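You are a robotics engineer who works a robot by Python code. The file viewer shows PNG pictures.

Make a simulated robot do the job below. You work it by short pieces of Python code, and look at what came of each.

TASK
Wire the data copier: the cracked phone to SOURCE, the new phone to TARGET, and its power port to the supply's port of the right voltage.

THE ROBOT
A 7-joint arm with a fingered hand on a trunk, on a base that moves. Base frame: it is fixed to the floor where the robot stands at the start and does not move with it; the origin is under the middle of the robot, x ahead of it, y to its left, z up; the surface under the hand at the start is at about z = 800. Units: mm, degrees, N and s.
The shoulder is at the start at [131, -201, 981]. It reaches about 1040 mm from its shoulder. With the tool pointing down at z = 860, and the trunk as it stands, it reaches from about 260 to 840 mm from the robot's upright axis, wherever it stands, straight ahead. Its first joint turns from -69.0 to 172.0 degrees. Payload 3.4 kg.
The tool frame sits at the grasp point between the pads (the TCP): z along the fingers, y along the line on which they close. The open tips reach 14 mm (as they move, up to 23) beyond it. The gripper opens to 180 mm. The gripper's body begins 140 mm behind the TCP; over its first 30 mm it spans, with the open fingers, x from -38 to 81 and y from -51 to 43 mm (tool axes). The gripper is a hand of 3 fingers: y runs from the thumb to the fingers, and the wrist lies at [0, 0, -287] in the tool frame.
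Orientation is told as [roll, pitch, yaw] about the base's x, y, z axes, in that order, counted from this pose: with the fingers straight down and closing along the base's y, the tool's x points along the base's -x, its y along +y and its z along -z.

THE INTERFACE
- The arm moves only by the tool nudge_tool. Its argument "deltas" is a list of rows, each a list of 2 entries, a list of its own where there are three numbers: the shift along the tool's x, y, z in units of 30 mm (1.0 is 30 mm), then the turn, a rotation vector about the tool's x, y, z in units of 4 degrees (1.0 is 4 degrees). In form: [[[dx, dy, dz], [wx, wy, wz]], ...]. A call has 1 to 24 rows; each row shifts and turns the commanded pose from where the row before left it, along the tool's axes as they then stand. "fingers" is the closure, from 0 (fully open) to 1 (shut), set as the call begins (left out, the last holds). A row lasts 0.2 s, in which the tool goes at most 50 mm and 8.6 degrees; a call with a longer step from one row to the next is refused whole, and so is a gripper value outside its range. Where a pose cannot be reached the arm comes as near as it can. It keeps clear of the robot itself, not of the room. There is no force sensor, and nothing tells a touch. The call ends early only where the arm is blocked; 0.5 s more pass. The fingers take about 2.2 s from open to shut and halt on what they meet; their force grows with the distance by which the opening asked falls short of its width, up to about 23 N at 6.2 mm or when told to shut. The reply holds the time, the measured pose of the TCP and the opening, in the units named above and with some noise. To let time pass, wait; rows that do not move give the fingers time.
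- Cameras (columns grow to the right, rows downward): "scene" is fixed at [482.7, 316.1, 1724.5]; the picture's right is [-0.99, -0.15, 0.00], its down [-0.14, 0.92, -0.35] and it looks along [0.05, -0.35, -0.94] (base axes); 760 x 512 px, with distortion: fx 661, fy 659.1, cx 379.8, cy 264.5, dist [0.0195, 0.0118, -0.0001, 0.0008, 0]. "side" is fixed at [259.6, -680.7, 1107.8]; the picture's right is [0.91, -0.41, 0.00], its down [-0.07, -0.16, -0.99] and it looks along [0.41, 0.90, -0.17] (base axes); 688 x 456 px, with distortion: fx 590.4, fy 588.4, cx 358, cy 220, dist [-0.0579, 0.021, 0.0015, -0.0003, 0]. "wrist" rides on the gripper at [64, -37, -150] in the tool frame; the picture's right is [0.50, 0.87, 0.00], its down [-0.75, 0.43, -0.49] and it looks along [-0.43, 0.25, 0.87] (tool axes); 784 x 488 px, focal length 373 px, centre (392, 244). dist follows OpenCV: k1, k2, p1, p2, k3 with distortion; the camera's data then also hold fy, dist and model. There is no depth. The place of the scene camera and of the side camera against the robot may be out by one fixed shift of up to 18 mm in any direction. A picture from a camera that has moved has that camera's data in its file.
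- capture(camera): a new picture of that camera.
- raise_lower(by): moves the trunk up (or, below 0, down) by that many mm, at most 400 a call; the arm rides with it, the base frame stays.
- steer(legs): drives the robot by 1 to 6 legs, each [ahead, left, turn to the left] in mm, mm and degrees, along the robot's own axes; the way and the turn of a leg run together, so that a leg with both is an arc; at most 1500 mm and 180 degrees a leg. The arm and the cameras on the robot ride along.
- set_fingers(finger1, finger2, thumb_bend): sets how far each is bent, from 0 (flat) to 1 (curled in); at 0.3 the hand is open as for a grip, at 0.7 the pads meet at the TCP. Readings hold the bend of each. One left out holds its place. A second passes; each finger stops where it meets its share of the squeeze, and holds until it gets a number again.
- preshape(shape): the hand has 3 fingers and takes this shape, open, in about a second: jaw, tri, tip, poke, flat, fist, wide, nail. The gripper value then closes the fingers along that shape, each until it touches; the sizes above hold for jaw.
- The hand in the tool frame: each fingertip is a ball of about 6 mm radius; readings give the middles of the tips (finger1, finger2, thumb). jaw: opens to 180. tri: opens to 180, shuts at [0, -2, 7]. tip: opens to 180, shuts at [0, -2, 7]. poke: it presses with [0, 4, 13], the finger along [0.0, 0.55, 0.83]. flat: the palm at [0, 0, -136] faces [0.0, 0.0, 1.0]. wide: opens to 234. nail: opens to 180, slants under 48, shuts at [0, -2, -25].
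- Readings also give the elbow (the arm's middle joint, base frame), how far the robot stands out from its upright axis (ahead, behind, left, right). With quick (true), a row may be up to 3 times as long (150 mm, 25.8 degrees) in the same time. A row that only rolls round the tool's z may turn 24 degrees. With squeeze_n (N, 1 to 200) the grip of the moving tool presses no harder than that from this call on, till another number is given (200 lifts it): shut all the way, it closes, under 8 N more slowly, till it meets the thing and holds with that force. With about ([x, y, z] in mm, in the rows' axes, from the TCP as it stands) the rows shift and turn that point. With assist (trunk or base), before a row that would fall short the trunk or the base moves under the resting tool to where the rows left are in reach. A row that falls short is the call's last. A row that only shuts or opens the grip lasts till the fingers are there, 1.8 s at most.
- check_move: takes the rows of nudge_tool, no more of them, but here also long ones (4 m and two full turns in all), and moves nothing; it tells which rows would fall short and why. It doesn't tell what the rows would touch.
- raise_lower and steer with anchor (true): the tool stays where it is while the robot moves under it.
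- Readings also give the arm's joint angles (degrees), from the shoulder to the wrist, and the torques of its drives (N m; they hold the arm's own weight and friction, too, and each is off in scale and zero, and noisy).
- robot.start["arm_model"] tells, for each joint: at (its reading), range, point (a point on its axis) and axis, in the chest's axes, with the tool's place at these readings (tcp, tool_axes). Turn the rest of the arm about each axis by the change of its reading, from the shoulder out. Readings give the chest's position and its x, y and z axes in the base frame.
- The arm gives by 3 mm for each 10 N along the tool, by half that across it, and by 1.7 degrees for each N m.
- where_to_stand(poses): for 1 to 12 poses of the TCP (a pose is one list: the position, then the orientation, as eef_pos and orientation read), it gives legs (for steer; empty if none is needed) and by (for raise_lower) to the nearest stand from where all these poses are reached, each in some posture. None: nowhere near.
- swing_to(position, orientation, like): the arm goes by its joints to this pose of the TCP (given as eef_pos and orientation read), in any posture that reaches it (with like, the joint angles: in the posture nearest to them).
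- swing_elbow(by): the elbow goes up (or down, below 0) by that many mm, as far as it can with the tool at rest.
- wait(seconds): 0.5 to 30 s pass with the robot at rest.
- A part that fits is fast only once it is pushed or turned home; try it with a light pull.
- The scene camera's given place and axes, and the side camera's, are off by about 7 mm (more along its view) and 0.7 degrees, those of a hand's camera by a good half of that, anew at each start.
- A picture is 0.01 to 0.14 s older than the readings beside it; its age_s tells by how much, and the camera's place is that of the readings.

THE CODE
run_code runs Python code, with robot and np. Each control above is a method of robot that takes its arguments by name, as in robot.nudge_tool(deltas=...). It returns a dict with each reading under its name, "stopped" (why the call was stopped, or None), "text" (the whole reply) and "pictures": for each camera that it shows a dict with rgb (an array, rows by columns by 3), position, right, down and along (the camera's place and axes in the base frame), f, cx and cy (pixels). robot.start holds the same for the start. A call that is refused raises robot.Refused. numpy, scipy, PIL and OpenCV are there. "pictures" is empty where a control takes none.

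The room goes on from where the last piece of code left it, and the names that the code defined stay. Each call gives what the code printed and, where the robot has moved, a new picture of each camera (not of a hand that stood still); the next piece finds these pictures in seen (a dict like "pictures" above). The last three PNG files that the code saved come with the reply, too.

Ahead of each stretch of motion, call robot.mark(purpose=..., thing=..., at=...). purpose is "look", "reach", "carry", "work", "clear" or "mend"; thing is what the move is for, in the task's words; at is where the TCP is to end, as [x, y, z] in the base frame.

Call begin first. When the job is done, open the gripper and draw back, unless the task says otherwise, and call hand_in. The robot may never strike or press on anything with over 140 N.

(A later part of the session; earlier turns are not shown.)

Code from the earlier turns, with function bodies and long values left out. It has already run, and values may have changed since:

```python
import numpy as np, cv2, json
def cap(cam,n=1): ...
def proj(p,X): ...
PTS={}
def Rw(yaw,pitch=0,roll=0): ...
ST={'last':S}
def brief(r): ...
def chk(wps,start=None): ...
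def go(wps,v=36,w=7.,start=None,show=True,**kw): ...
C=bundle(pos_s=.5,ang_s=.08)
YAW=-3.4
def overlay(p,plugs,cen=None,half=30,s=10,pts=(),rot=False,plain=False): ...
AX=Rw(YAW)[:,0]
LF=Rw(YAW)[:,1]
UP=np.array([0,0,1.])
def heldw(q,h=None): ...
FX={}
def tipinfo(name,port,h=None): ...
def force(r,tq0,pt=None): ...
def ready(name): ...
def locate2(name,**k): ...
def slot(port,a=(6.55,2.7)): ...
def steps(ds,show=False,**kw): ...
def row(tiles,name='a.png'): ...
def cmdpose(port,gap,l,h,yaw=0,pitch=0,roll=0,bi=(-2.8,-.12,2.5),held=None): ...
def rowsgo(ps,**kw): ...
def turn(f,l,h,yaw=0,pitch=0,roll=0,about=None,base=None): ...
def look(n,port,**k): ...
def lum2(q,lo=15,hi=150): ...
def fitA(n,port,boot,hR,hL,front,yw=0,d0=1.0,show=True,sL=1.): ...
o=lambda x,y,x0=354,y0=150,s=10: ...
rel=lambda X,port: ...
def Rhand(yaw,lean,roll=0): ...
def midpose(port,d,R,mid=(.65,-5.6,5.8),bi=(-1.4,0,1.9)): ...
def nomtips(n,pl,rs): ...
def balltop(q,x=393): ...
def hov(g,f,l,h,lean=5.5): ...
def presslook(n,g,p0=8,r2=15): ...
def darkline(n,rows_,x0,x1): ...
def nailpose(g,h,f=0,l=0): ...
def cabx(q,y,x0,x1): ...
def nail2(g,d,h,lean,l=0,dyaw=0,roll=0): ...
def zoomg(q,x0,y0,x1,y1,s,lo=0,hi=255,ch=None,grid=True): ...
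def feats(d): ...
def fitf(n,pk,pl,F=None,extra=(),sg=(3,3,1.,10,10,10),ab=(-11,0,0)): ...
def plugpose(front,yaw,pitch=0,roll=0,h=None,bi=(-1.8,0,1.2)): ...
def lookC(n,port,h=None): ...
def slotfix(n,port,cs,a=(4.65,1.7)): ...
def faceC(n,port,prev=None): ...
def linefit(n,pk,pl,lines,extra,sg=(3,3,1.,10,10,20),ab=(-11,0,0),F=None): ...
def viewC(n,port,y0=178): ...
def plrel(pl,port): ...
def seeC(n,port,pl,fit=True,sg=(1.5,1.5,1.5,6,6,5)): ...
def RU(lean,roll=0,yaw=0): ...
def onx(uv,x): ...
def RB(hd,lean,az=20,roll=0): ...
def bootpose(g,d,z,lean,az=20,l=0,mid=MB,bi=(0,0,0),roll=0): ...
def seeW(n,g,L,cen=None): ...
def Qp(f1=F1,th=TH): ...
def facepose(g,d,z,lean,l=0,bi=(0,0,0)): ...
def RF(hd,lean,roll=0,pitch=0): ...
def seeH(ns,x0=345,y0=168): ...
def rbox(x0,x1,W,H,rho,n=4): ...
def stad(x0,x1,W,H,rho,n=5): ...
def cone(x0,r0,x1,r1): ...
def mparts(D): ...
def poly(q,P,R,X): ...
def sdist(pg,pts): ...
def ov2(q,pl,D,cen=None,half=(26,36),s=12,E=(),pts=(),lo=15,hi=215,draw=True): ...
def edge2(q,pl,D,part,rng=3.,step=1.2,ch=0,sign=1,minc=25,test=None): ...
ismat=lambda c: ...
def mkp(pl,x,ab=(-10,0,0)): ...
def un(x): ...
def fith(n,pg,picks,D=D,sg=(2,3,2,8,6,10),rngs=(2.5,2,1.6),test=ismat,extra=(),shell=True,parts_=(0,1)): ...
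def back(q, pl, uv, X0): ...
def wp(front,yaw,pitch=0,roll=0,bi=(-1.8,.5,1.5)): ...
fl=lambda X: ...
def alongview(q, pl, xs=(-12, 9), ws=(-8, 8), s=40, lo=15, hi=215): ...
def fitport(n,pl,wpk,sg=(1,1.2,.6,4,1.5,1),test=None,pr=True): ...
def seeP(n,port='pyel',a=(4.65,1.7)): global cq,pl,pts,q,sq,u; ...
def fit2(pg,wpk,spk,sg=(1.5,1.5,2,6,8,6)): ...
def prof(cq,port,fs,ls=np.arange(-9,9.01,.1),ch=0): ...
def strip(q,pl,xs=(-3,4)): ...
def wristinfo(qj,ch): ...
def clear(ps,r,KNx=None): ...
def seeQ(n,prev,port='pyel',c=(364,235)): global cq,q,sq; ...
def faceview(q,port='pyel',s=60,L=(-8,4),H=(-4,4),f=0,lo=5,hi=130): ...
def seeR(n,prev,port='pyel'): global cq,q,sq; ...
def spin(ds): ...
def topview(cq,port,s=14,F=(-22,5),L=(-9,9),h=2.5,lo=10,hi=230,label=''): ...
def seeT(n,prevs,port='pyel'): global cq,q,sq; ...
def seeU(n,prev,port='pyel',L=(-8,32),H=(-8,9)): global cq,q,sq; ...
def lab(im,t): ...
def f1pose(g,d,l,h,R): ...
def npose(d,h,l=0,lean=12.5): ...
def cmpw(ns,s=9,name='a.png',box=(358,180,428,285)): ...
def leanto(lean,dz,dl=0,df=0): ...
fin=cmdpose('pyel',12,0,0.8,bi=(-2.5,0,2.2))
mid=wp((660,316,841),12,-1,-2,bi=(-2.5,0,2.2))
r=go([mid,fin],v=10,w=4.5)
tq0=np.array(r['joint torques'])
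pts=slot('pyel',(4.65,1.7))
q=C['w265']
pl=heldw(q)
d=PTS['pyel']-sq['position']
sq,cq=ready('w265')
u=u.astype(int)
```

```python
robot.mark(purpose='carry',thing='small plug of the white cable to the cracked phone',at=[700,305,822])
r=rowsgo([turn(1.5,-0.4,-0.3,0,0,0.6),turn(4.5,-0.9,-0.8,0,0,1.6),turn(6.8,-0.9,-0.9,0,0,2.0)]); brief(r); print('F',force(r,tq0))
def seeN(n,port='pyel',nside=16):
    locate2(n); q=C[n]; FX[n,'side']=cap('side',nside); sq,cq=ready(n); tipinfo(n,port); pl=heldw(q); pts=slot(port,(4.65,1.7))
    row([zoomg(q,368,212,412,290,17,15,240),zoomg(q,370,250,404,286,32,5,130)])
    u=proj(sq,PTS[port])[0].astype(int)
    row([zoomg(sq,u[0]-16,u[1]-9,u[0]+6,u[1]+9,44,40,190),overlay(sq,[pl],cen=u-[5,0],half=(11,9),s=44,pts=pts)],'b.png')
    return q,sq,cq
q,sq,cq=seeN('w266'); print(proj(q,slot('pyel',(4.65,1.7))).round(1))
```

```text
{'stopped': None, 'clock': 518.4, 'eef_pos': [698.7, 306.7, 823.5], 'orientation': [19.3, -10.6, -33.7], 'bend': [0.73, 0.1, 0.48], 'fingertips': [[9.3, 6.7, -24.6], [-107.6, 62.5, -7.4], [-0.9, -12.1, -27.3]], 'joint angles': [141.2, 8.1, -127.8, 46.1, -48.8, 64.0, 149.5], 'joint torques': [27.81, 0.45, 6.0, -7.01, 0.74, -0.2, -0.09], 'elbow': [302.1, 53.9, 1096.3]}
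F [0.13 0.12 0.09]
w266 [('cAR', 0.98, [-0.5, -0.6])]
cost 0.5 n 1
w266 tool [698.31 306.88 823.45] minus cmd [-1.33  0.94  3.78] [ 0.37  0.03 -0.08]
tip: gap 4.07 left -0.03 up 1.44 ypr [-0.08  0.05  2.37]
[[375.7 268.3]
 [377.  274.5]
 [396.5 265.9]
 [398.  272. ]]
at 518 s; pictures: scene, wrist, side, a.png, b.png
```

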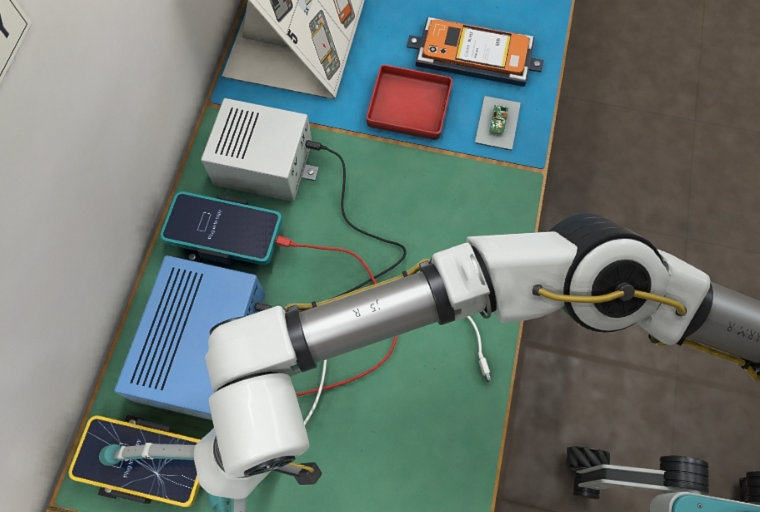

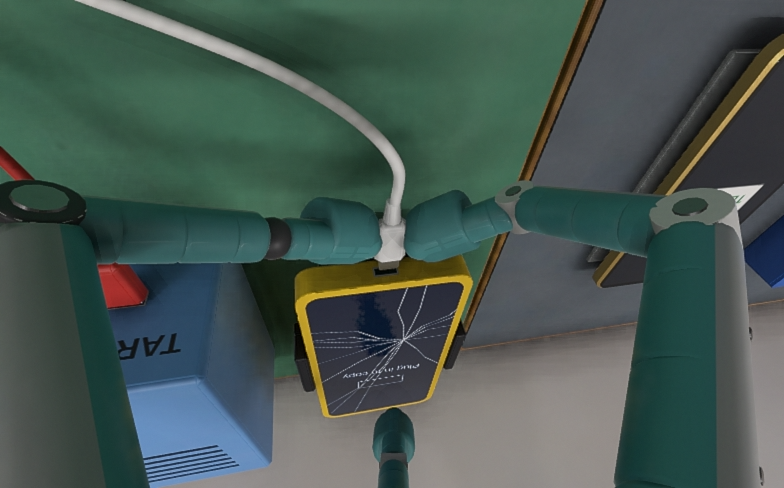

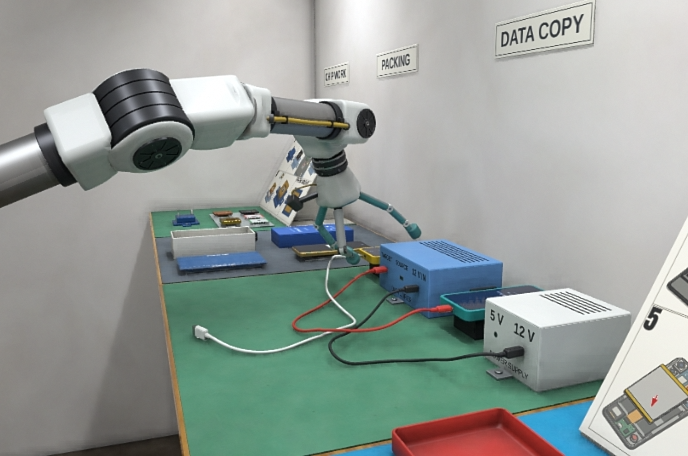

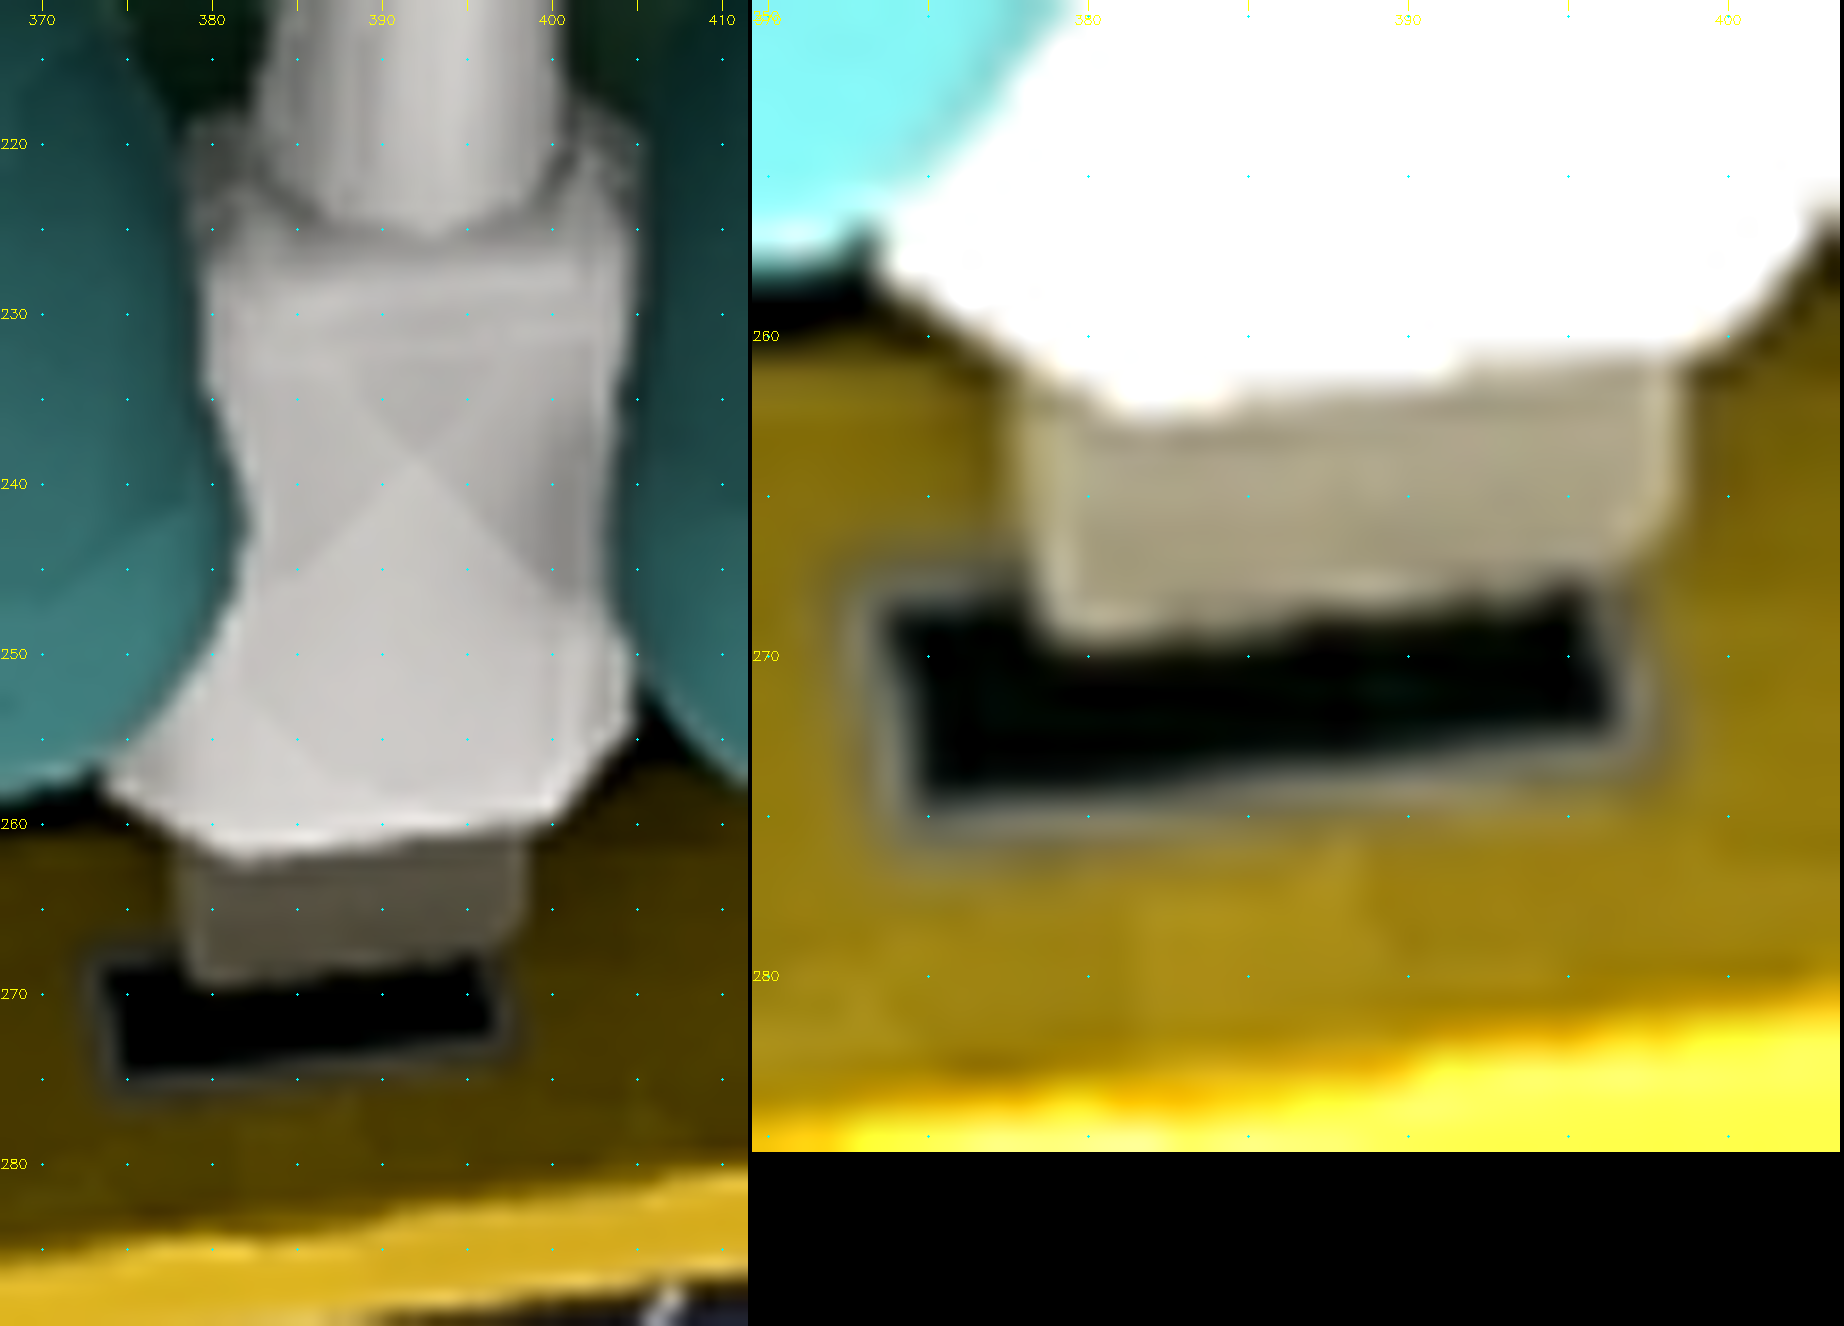

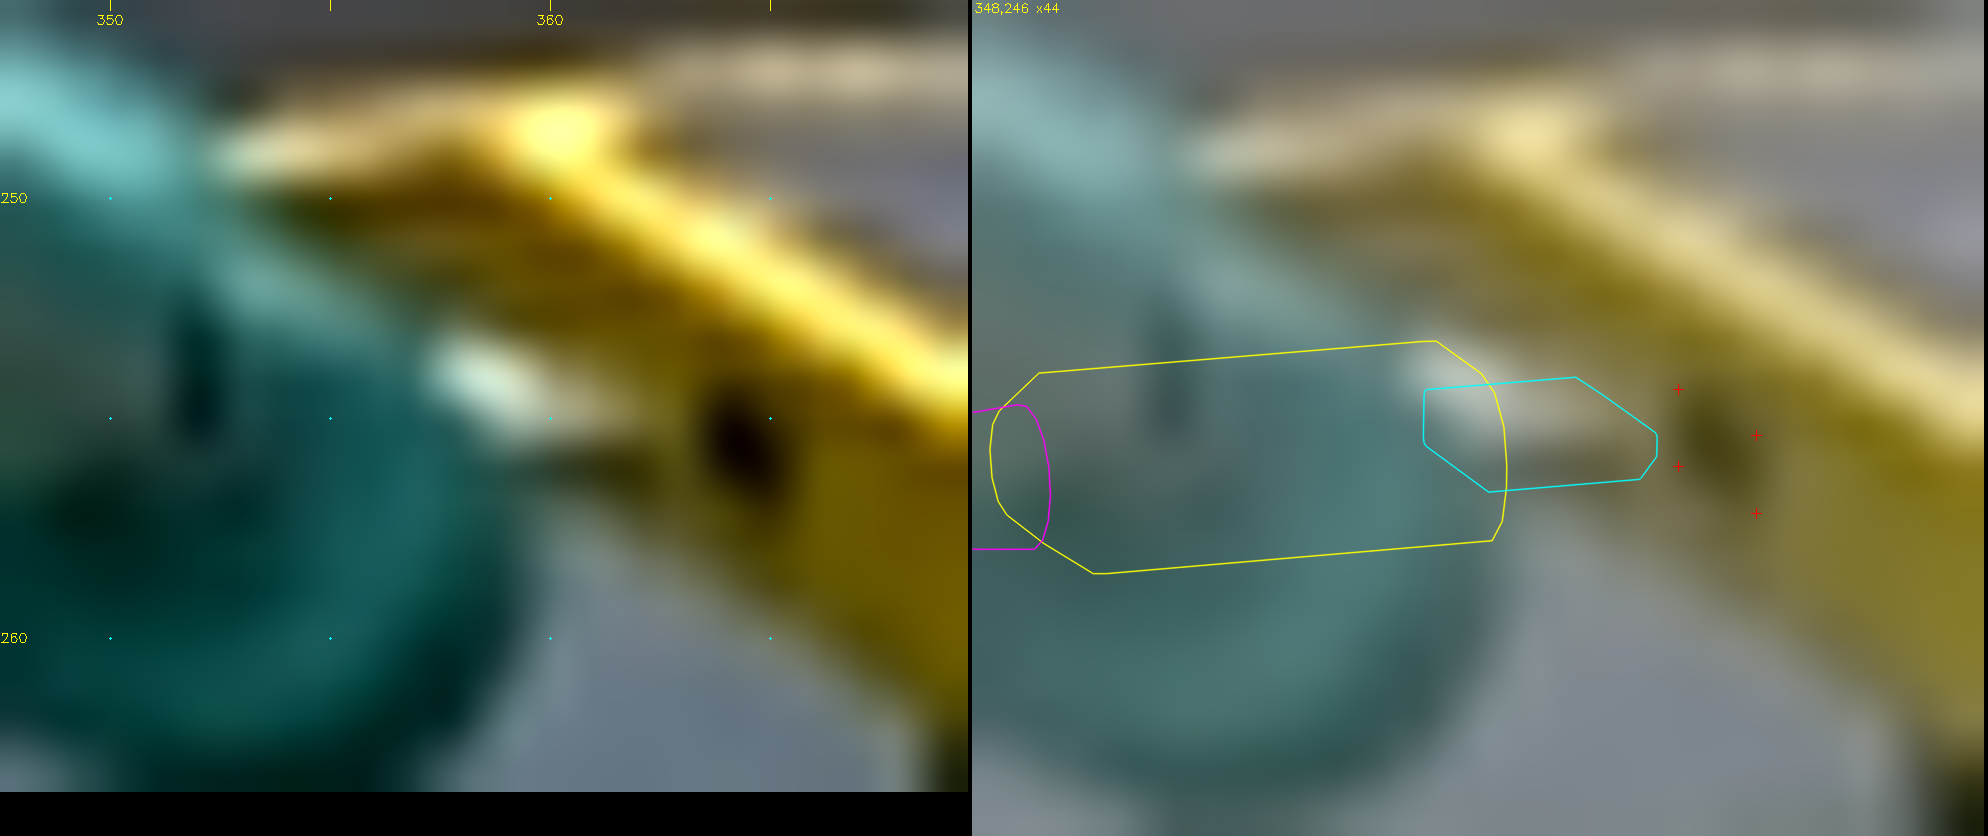

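```python
slotfix('w266','pyel',[(373.6,268.5),(395.2,266.3),(374.9,274.6),(396.6,272.4)]); tipinfo('w266','pyel')
r=steps([(0.4,-0.5,-0.7),(0.9,-0.8,-1.2)]); brief(r); print('F',force(r,tq0))
q,sq,cq=seeN('w267'); print(proj(q,slot('pyel',(4.65,1.7))).round(1))
```

```text
slot px off [[-2.1, 0.2], [-1.3, 0.4], [-2.1, 0.1], [-1.4, 0.4]]
tip: gap 4.19 left 0.73 up 1.50 ypr [-0.08  0.05  2.37]
{'stopped': None, 'clock': 519.0, 'eef_pos': [700.5, 305.7, 822.7], 'orientation': [19.3, -10.6, -33.7], 'bend': [0.73, 0.1, 0.48], 'fingertips': [[9.3, 6.7, -24.6], [-107.6, 62.5, -7.4], [-0.9, -12.1, -27.3]], 'joint angles': [141.1, 8.2, -127.8, 46.1, -48.9, 63.9, 149.5], 'joint torques': [28.12, 1.24, 5.93, -6.19, 0.65, -0.27, -0.04], 'elbow': [303.5, 55.3, 1097.8]}
F [ 0.52  0.31 -0.64]
w267 [('cAR', 0.97, [0.2, 0.9])]
cost 0.7 n 1
w267 tool [699.45 305.98 821.95] minus cmd [-1.03  0.89  3.48] [ 0.34  0.1  -0.1 ]
tip: gap 2.86 left -0.85 up -0.07 ypr [-0.1   0.12  2.34]
[[378.2 269.1]
 [379.5 275.3]
 [399.2 266.7]
 [400.8 272.8]]
at 519 s; pictures: scene, wrist, side, a.png, b.png
```

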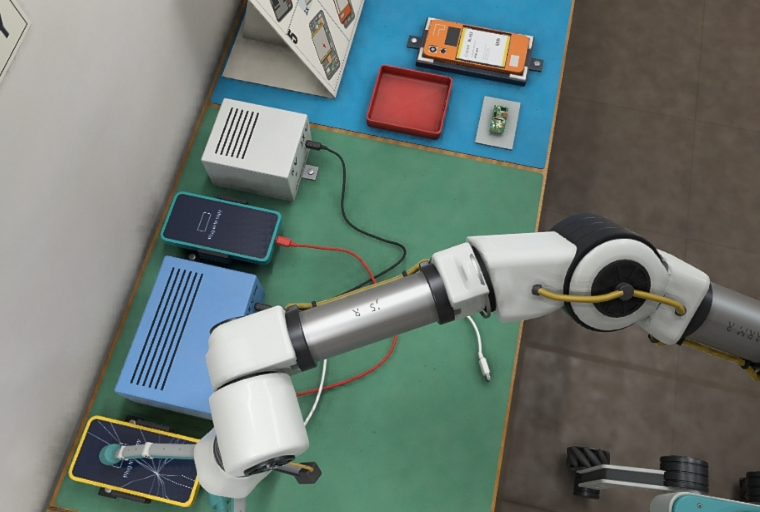

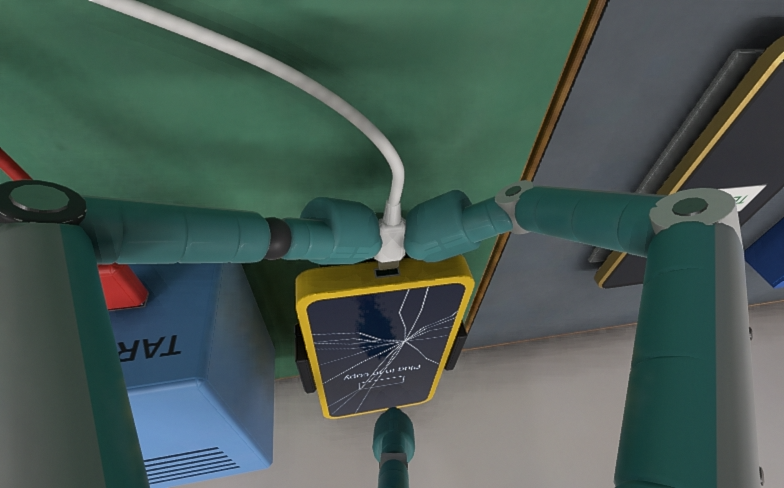

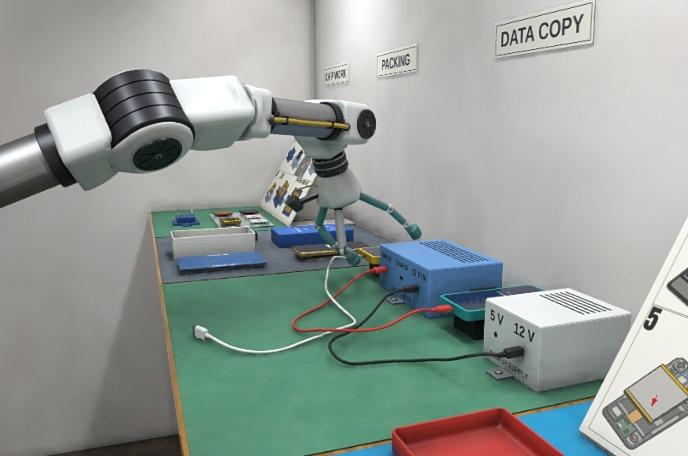

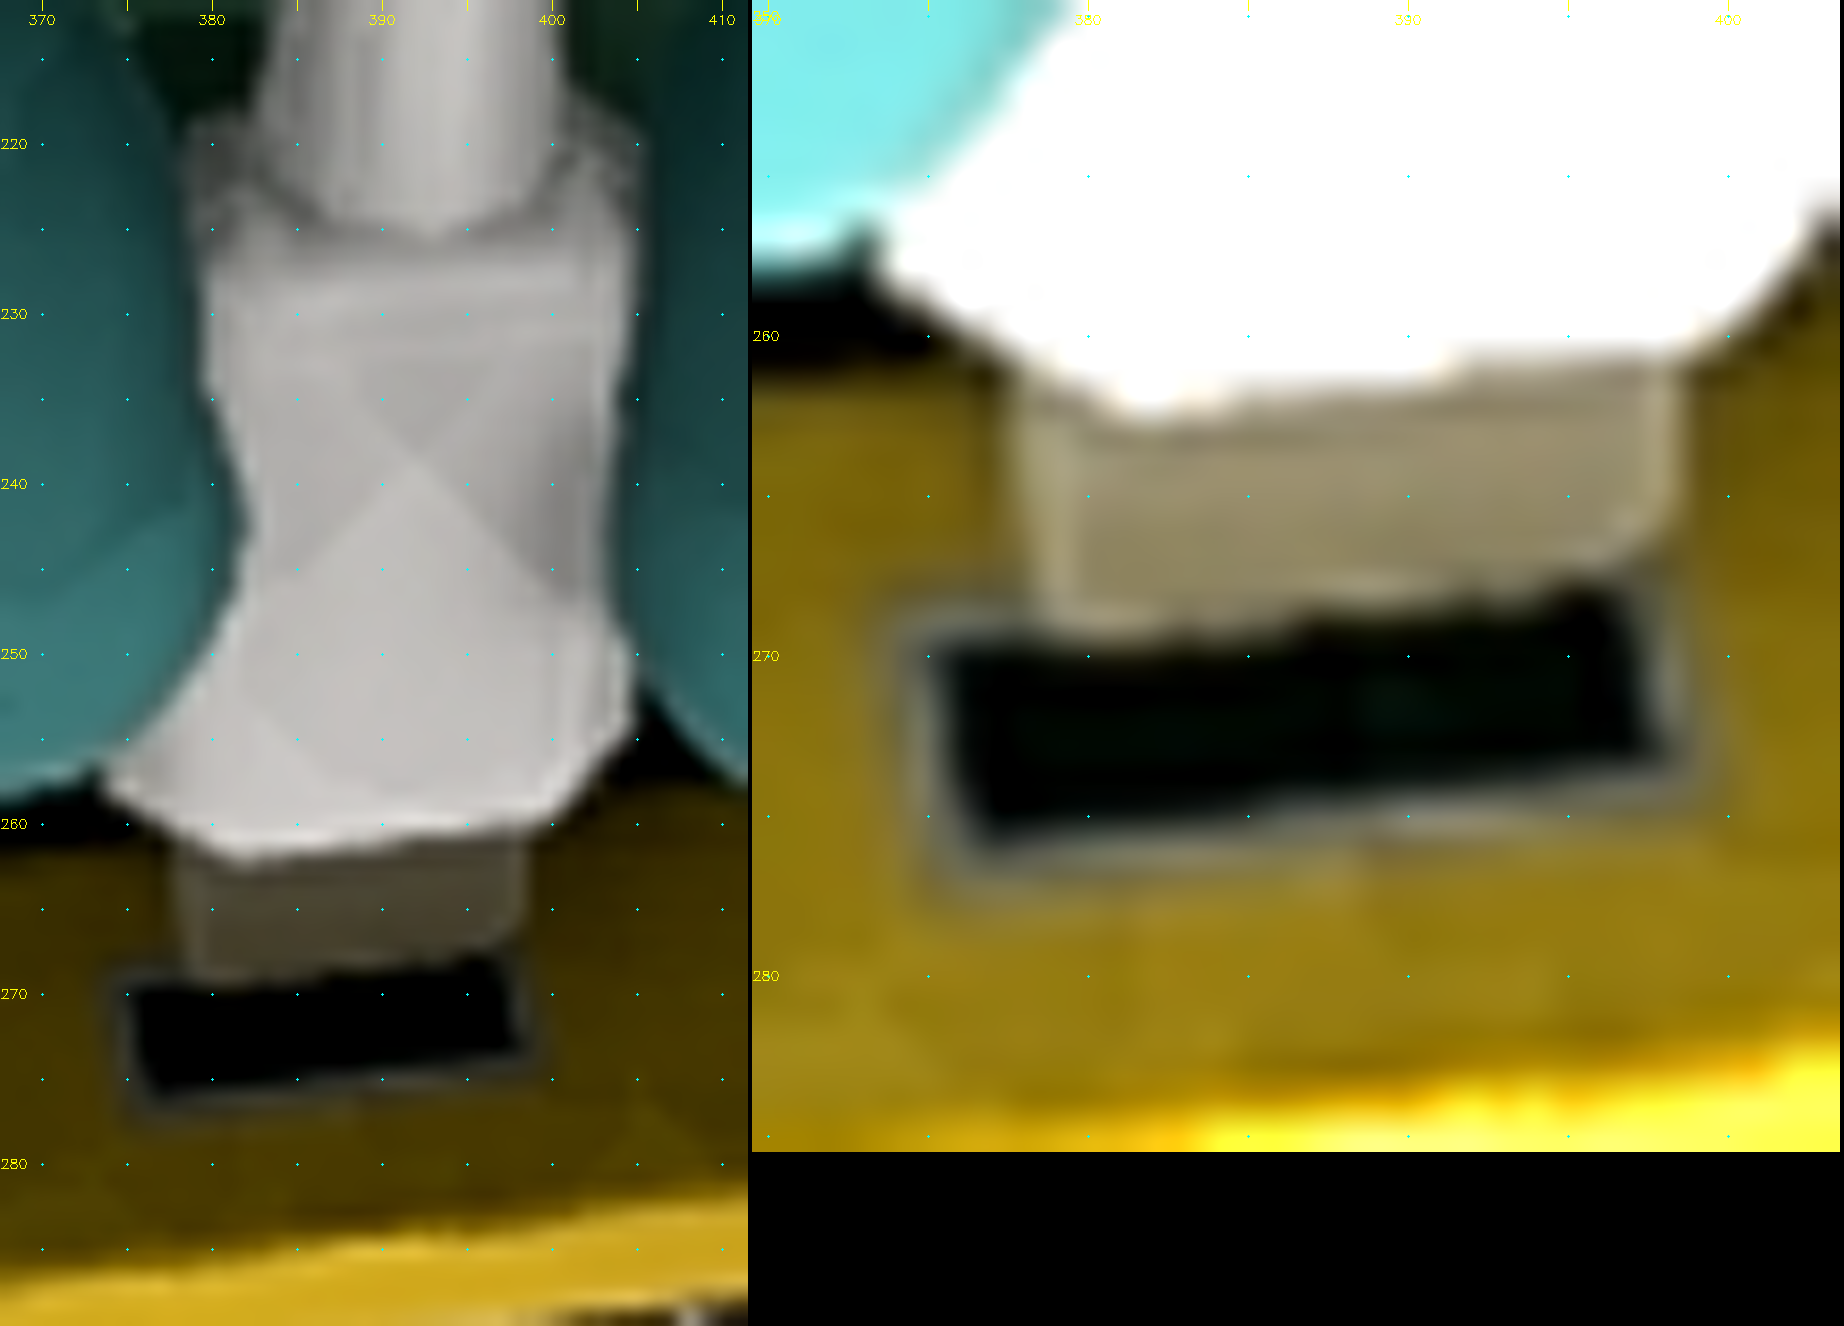

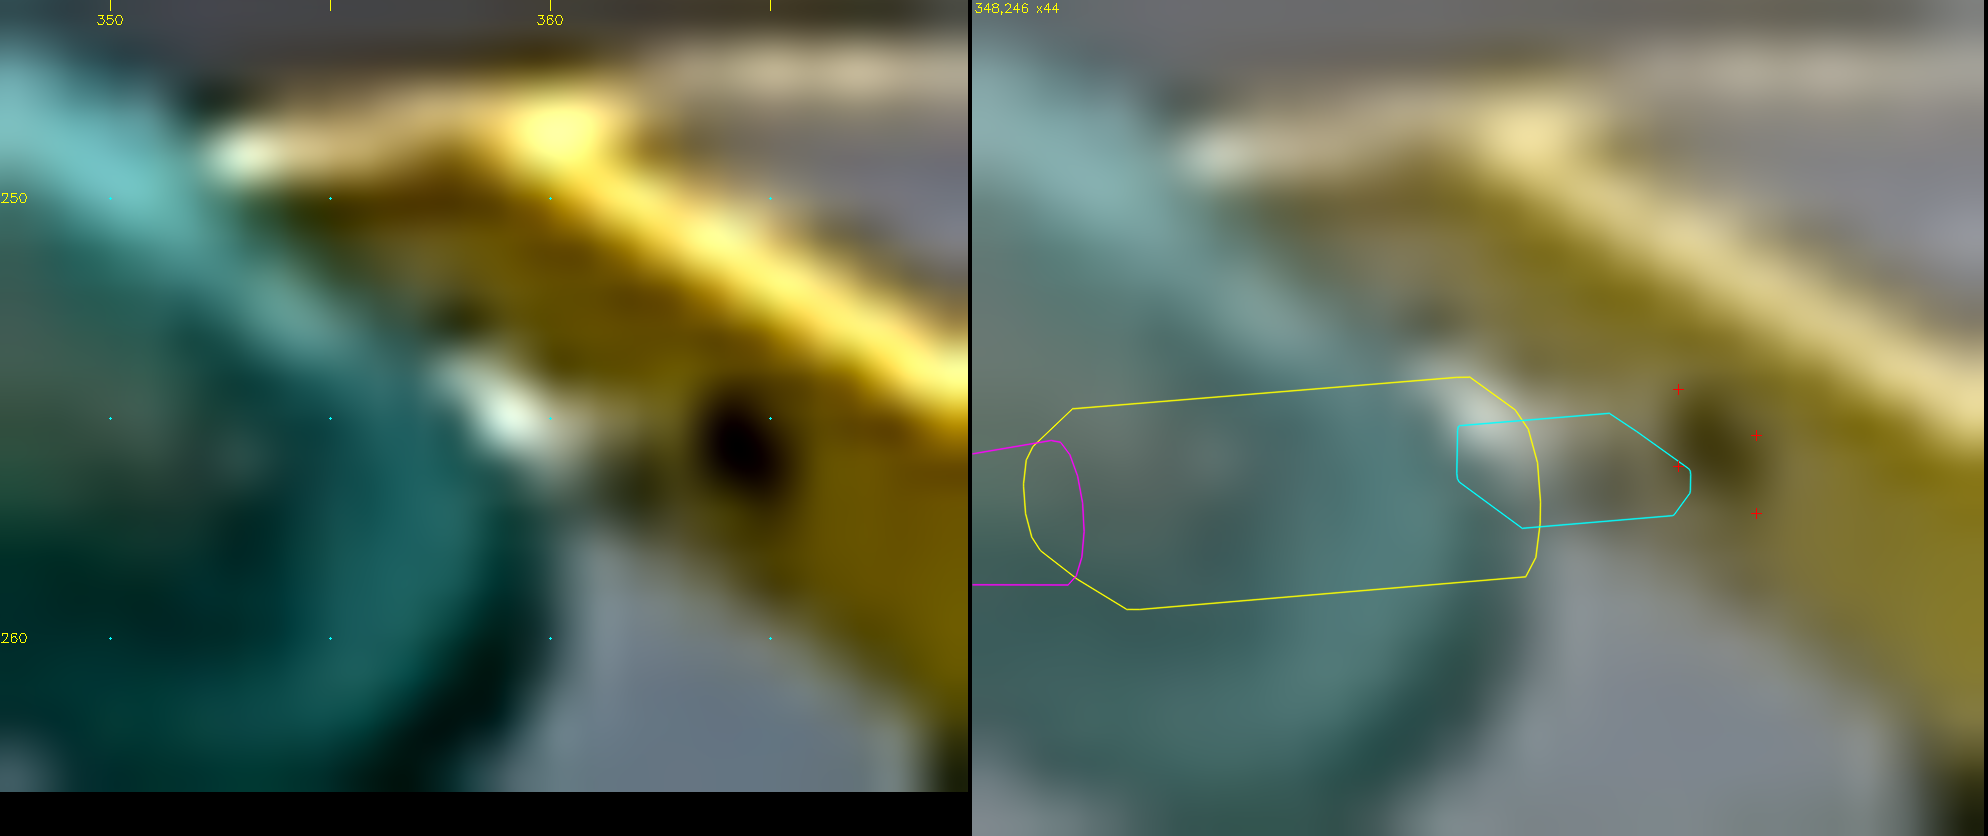

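```python
slotfix('w267','pyel',[(375.4,269.7),(396.8,267.3),(376.7,275.9),(398.2,273.4)]); tipinfo('w267','pyel')
tq0=(tq0+np.array(r['joint torques']))/2
robot.mark(purpose='work',thing='small plug of the white cable into the cracked phone',at=[705,305,822])
r=steps([(1.0,-0.2,0.1),(2.2,-0.25,0.1),(3.4,-0.25,0.1)]); brief(r); print('F',force(r,tq0))
q,sq,cq=seeN('w268'); print(proj(q,slot('pyel',(4.65,1.7))).round(1))
```

```text
slot px off [[-2.8, 0.6], [-2.4, 0.6], [-2.8, 0.6], [-2.6, 0.6]]
tip: gap 3.09 left 0.30 up -0.05 ypr [-0.1   0.12  2.34]
{'stopped': None, 'clock': 520.1, 'eef_pos': [703.3, 305.8, 820.0], 'orientation': [19.3, -10.6, -33.7], 'bend': [0.73, 0.1, 0.48], 'fingertips': [[9.3, 6.7, -24.6], [-107.6, 62.5, -7.4], [-0.9, -12.1, -27.3]], 'joint angles': [140.6, 7.9, -127.8, 45.1, -48.7, 64.1, 149.0], 'joint torques': [27.82, 0.73, 6.17, -7.26, 0.6, -0.52, 0.0], 'elbow': [303.5, 57.2, 1092.9]}
F [1.15 0.25 0.2 ]
w268 [('cAR', 0.96, [0.7, -0.4])]
cost 0.9 n 1
w268 tool [702.41 305.06 820.81] minus cmd [-1.45  0.42  2.24] [ 0.31  0.01 -0.16]
tip: gap -0.12 left -1.59 up -1.19 ypr [-0.16  0.03  2.31]
[[380.6 266.7]
 [381.9 272.9]
 [401.9 264.2]
 [403.5 270.4]]
at 520 s; pictures: scene, wrist, side, a.png, b.png
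```

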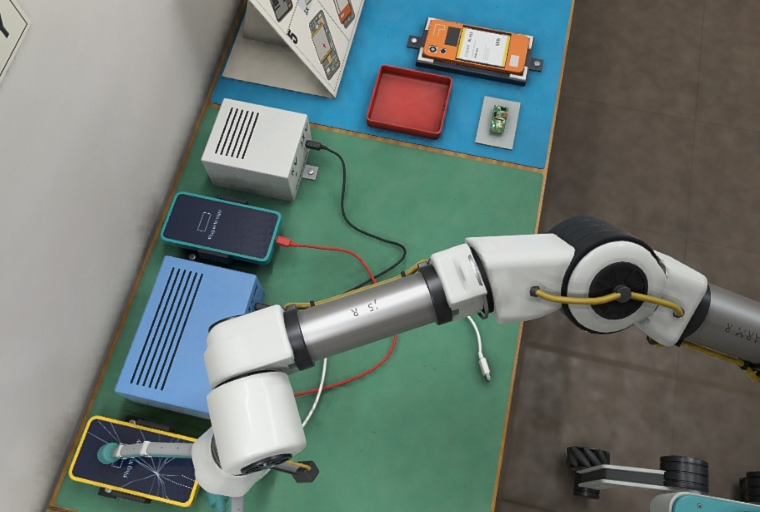

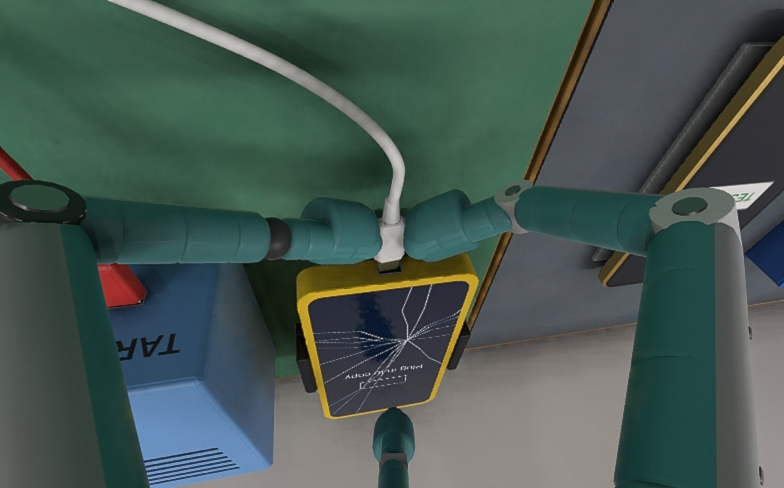

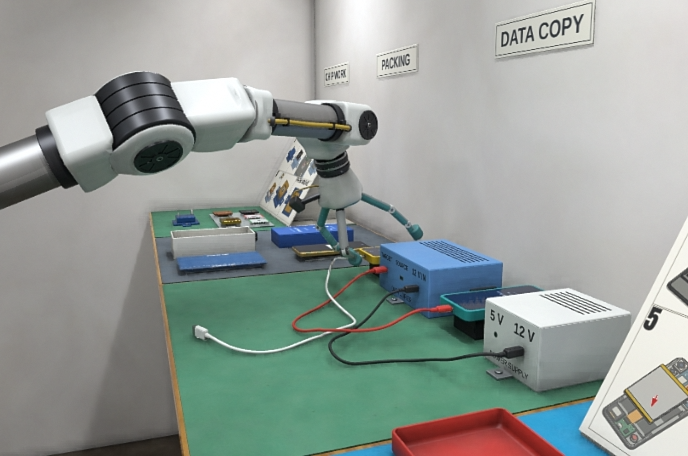

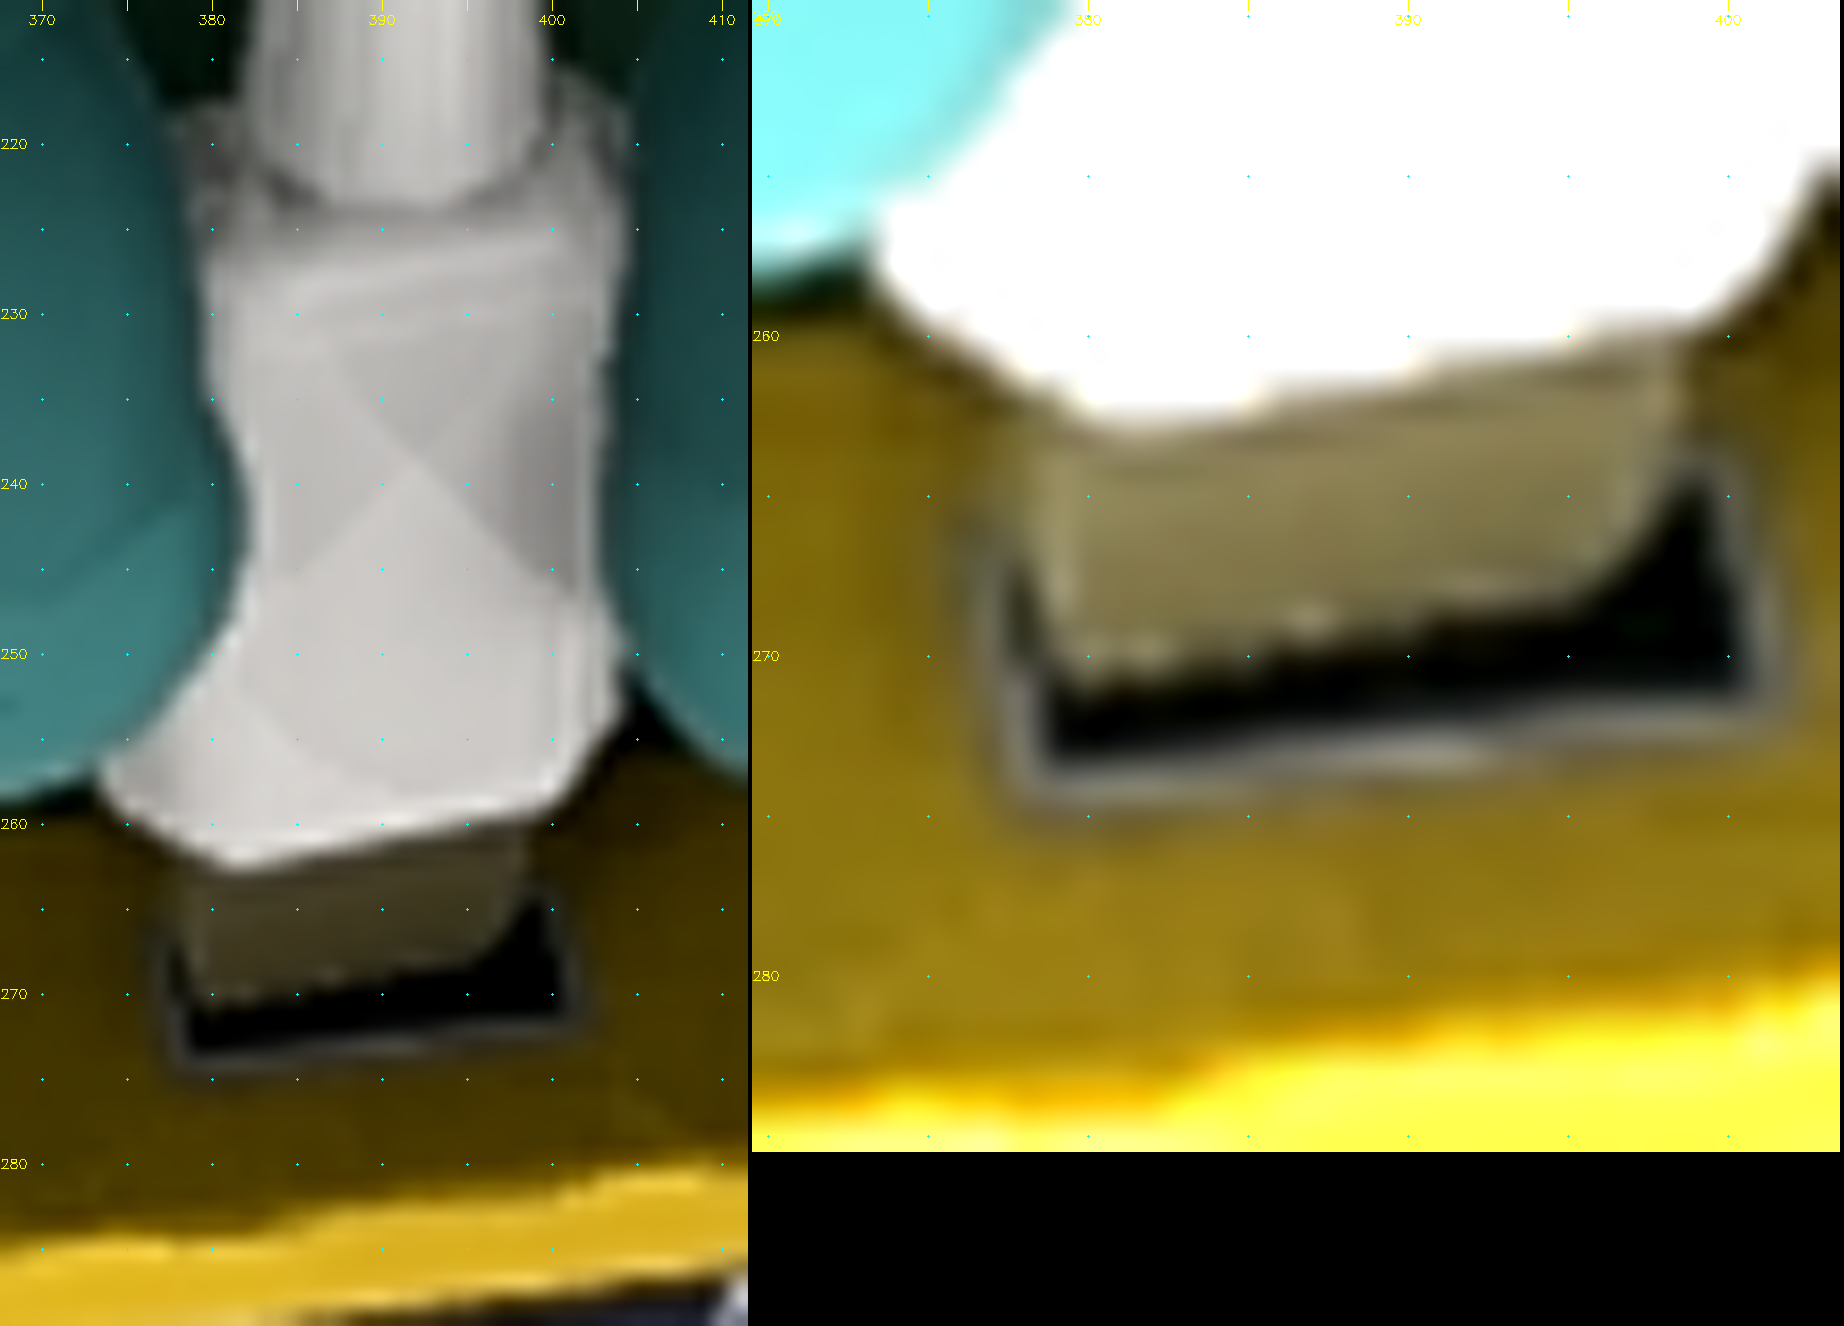

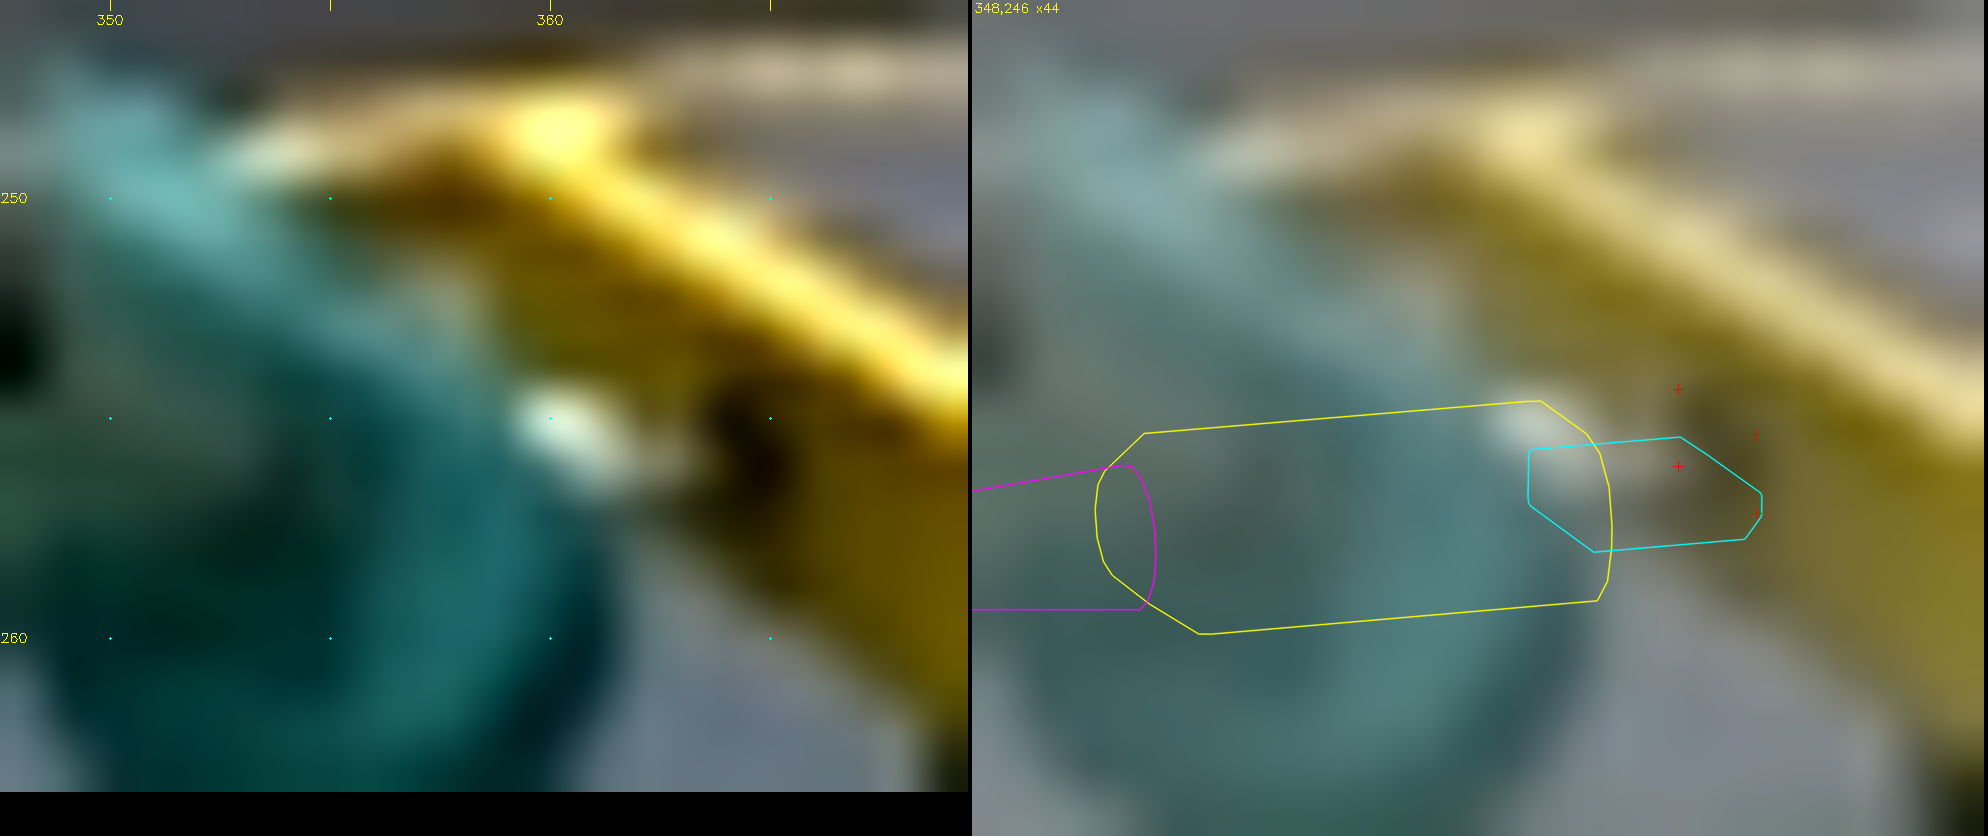

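```python
slotfix('w268','pyel',[(377.4,267.3),(399.2,264.5),(378.5,273.6),(400.6,271.0)]); tipinfo('w268','pyel')
r=rowsgo([turn(0,0.3,0.5,0,0,1.8),turn(0,0.6,1.0,0,0,3.6)]); brief(r); print('F',force(r,tq0))
q,sq,cq=seeN('w269'); print(proj(q,slot('pyel',(4.65,1.7))).round(1))
```

```text
slot px off [[-3.2, 0.6], [-2.7, 0.3], [-3.4, 0.7], [-2.9, 0.6]]
tip: gap 0.11 left -0.31 up -1.12 ypr [-0.16  0.03  2.31]
{'stopped': None, 'clock': 520.9, 'eef_pos': [704.5, 306.3, 820.2], 'orientation': [22.2, -8.7, -34.1], 'bend': [0.73, 0.1, 0.48], 'fingertips': [[9.6, 5.4, -26.1], [-107.6, 62.5, -7.4], [0.2, -11.0, -26.5]], 'joint angles': [139.9, 10.0, -126.2, 46.5, -47.8, 62.3, 148.6], 'joint torques': [28.66, 0.87, 6.7, -6.62, 0.73, -0.77, -0.09], 'elbow': [305.3, 42.6, 1088.7]}
F [1.56 1.15 0.26]
w269 [('cAR', 0.88, [0.7, 0.4])]
cost 0.5 n 1
w269 tool [703.81 306.57 820.81] minus cmd [-0.15  0.17  0.89] [ 0.23  0.33 -0.09]
tip: gap -1.53 left -1.12 up -1.58 ypr [-0.09  0.34  5.81]
[[379.8 265.8]
 [381.6 272. ]
 [401.  262.3]
 [403.1 268.4]]
at 521 s; pictures: scene, wrist, side, a.png, b.png
```

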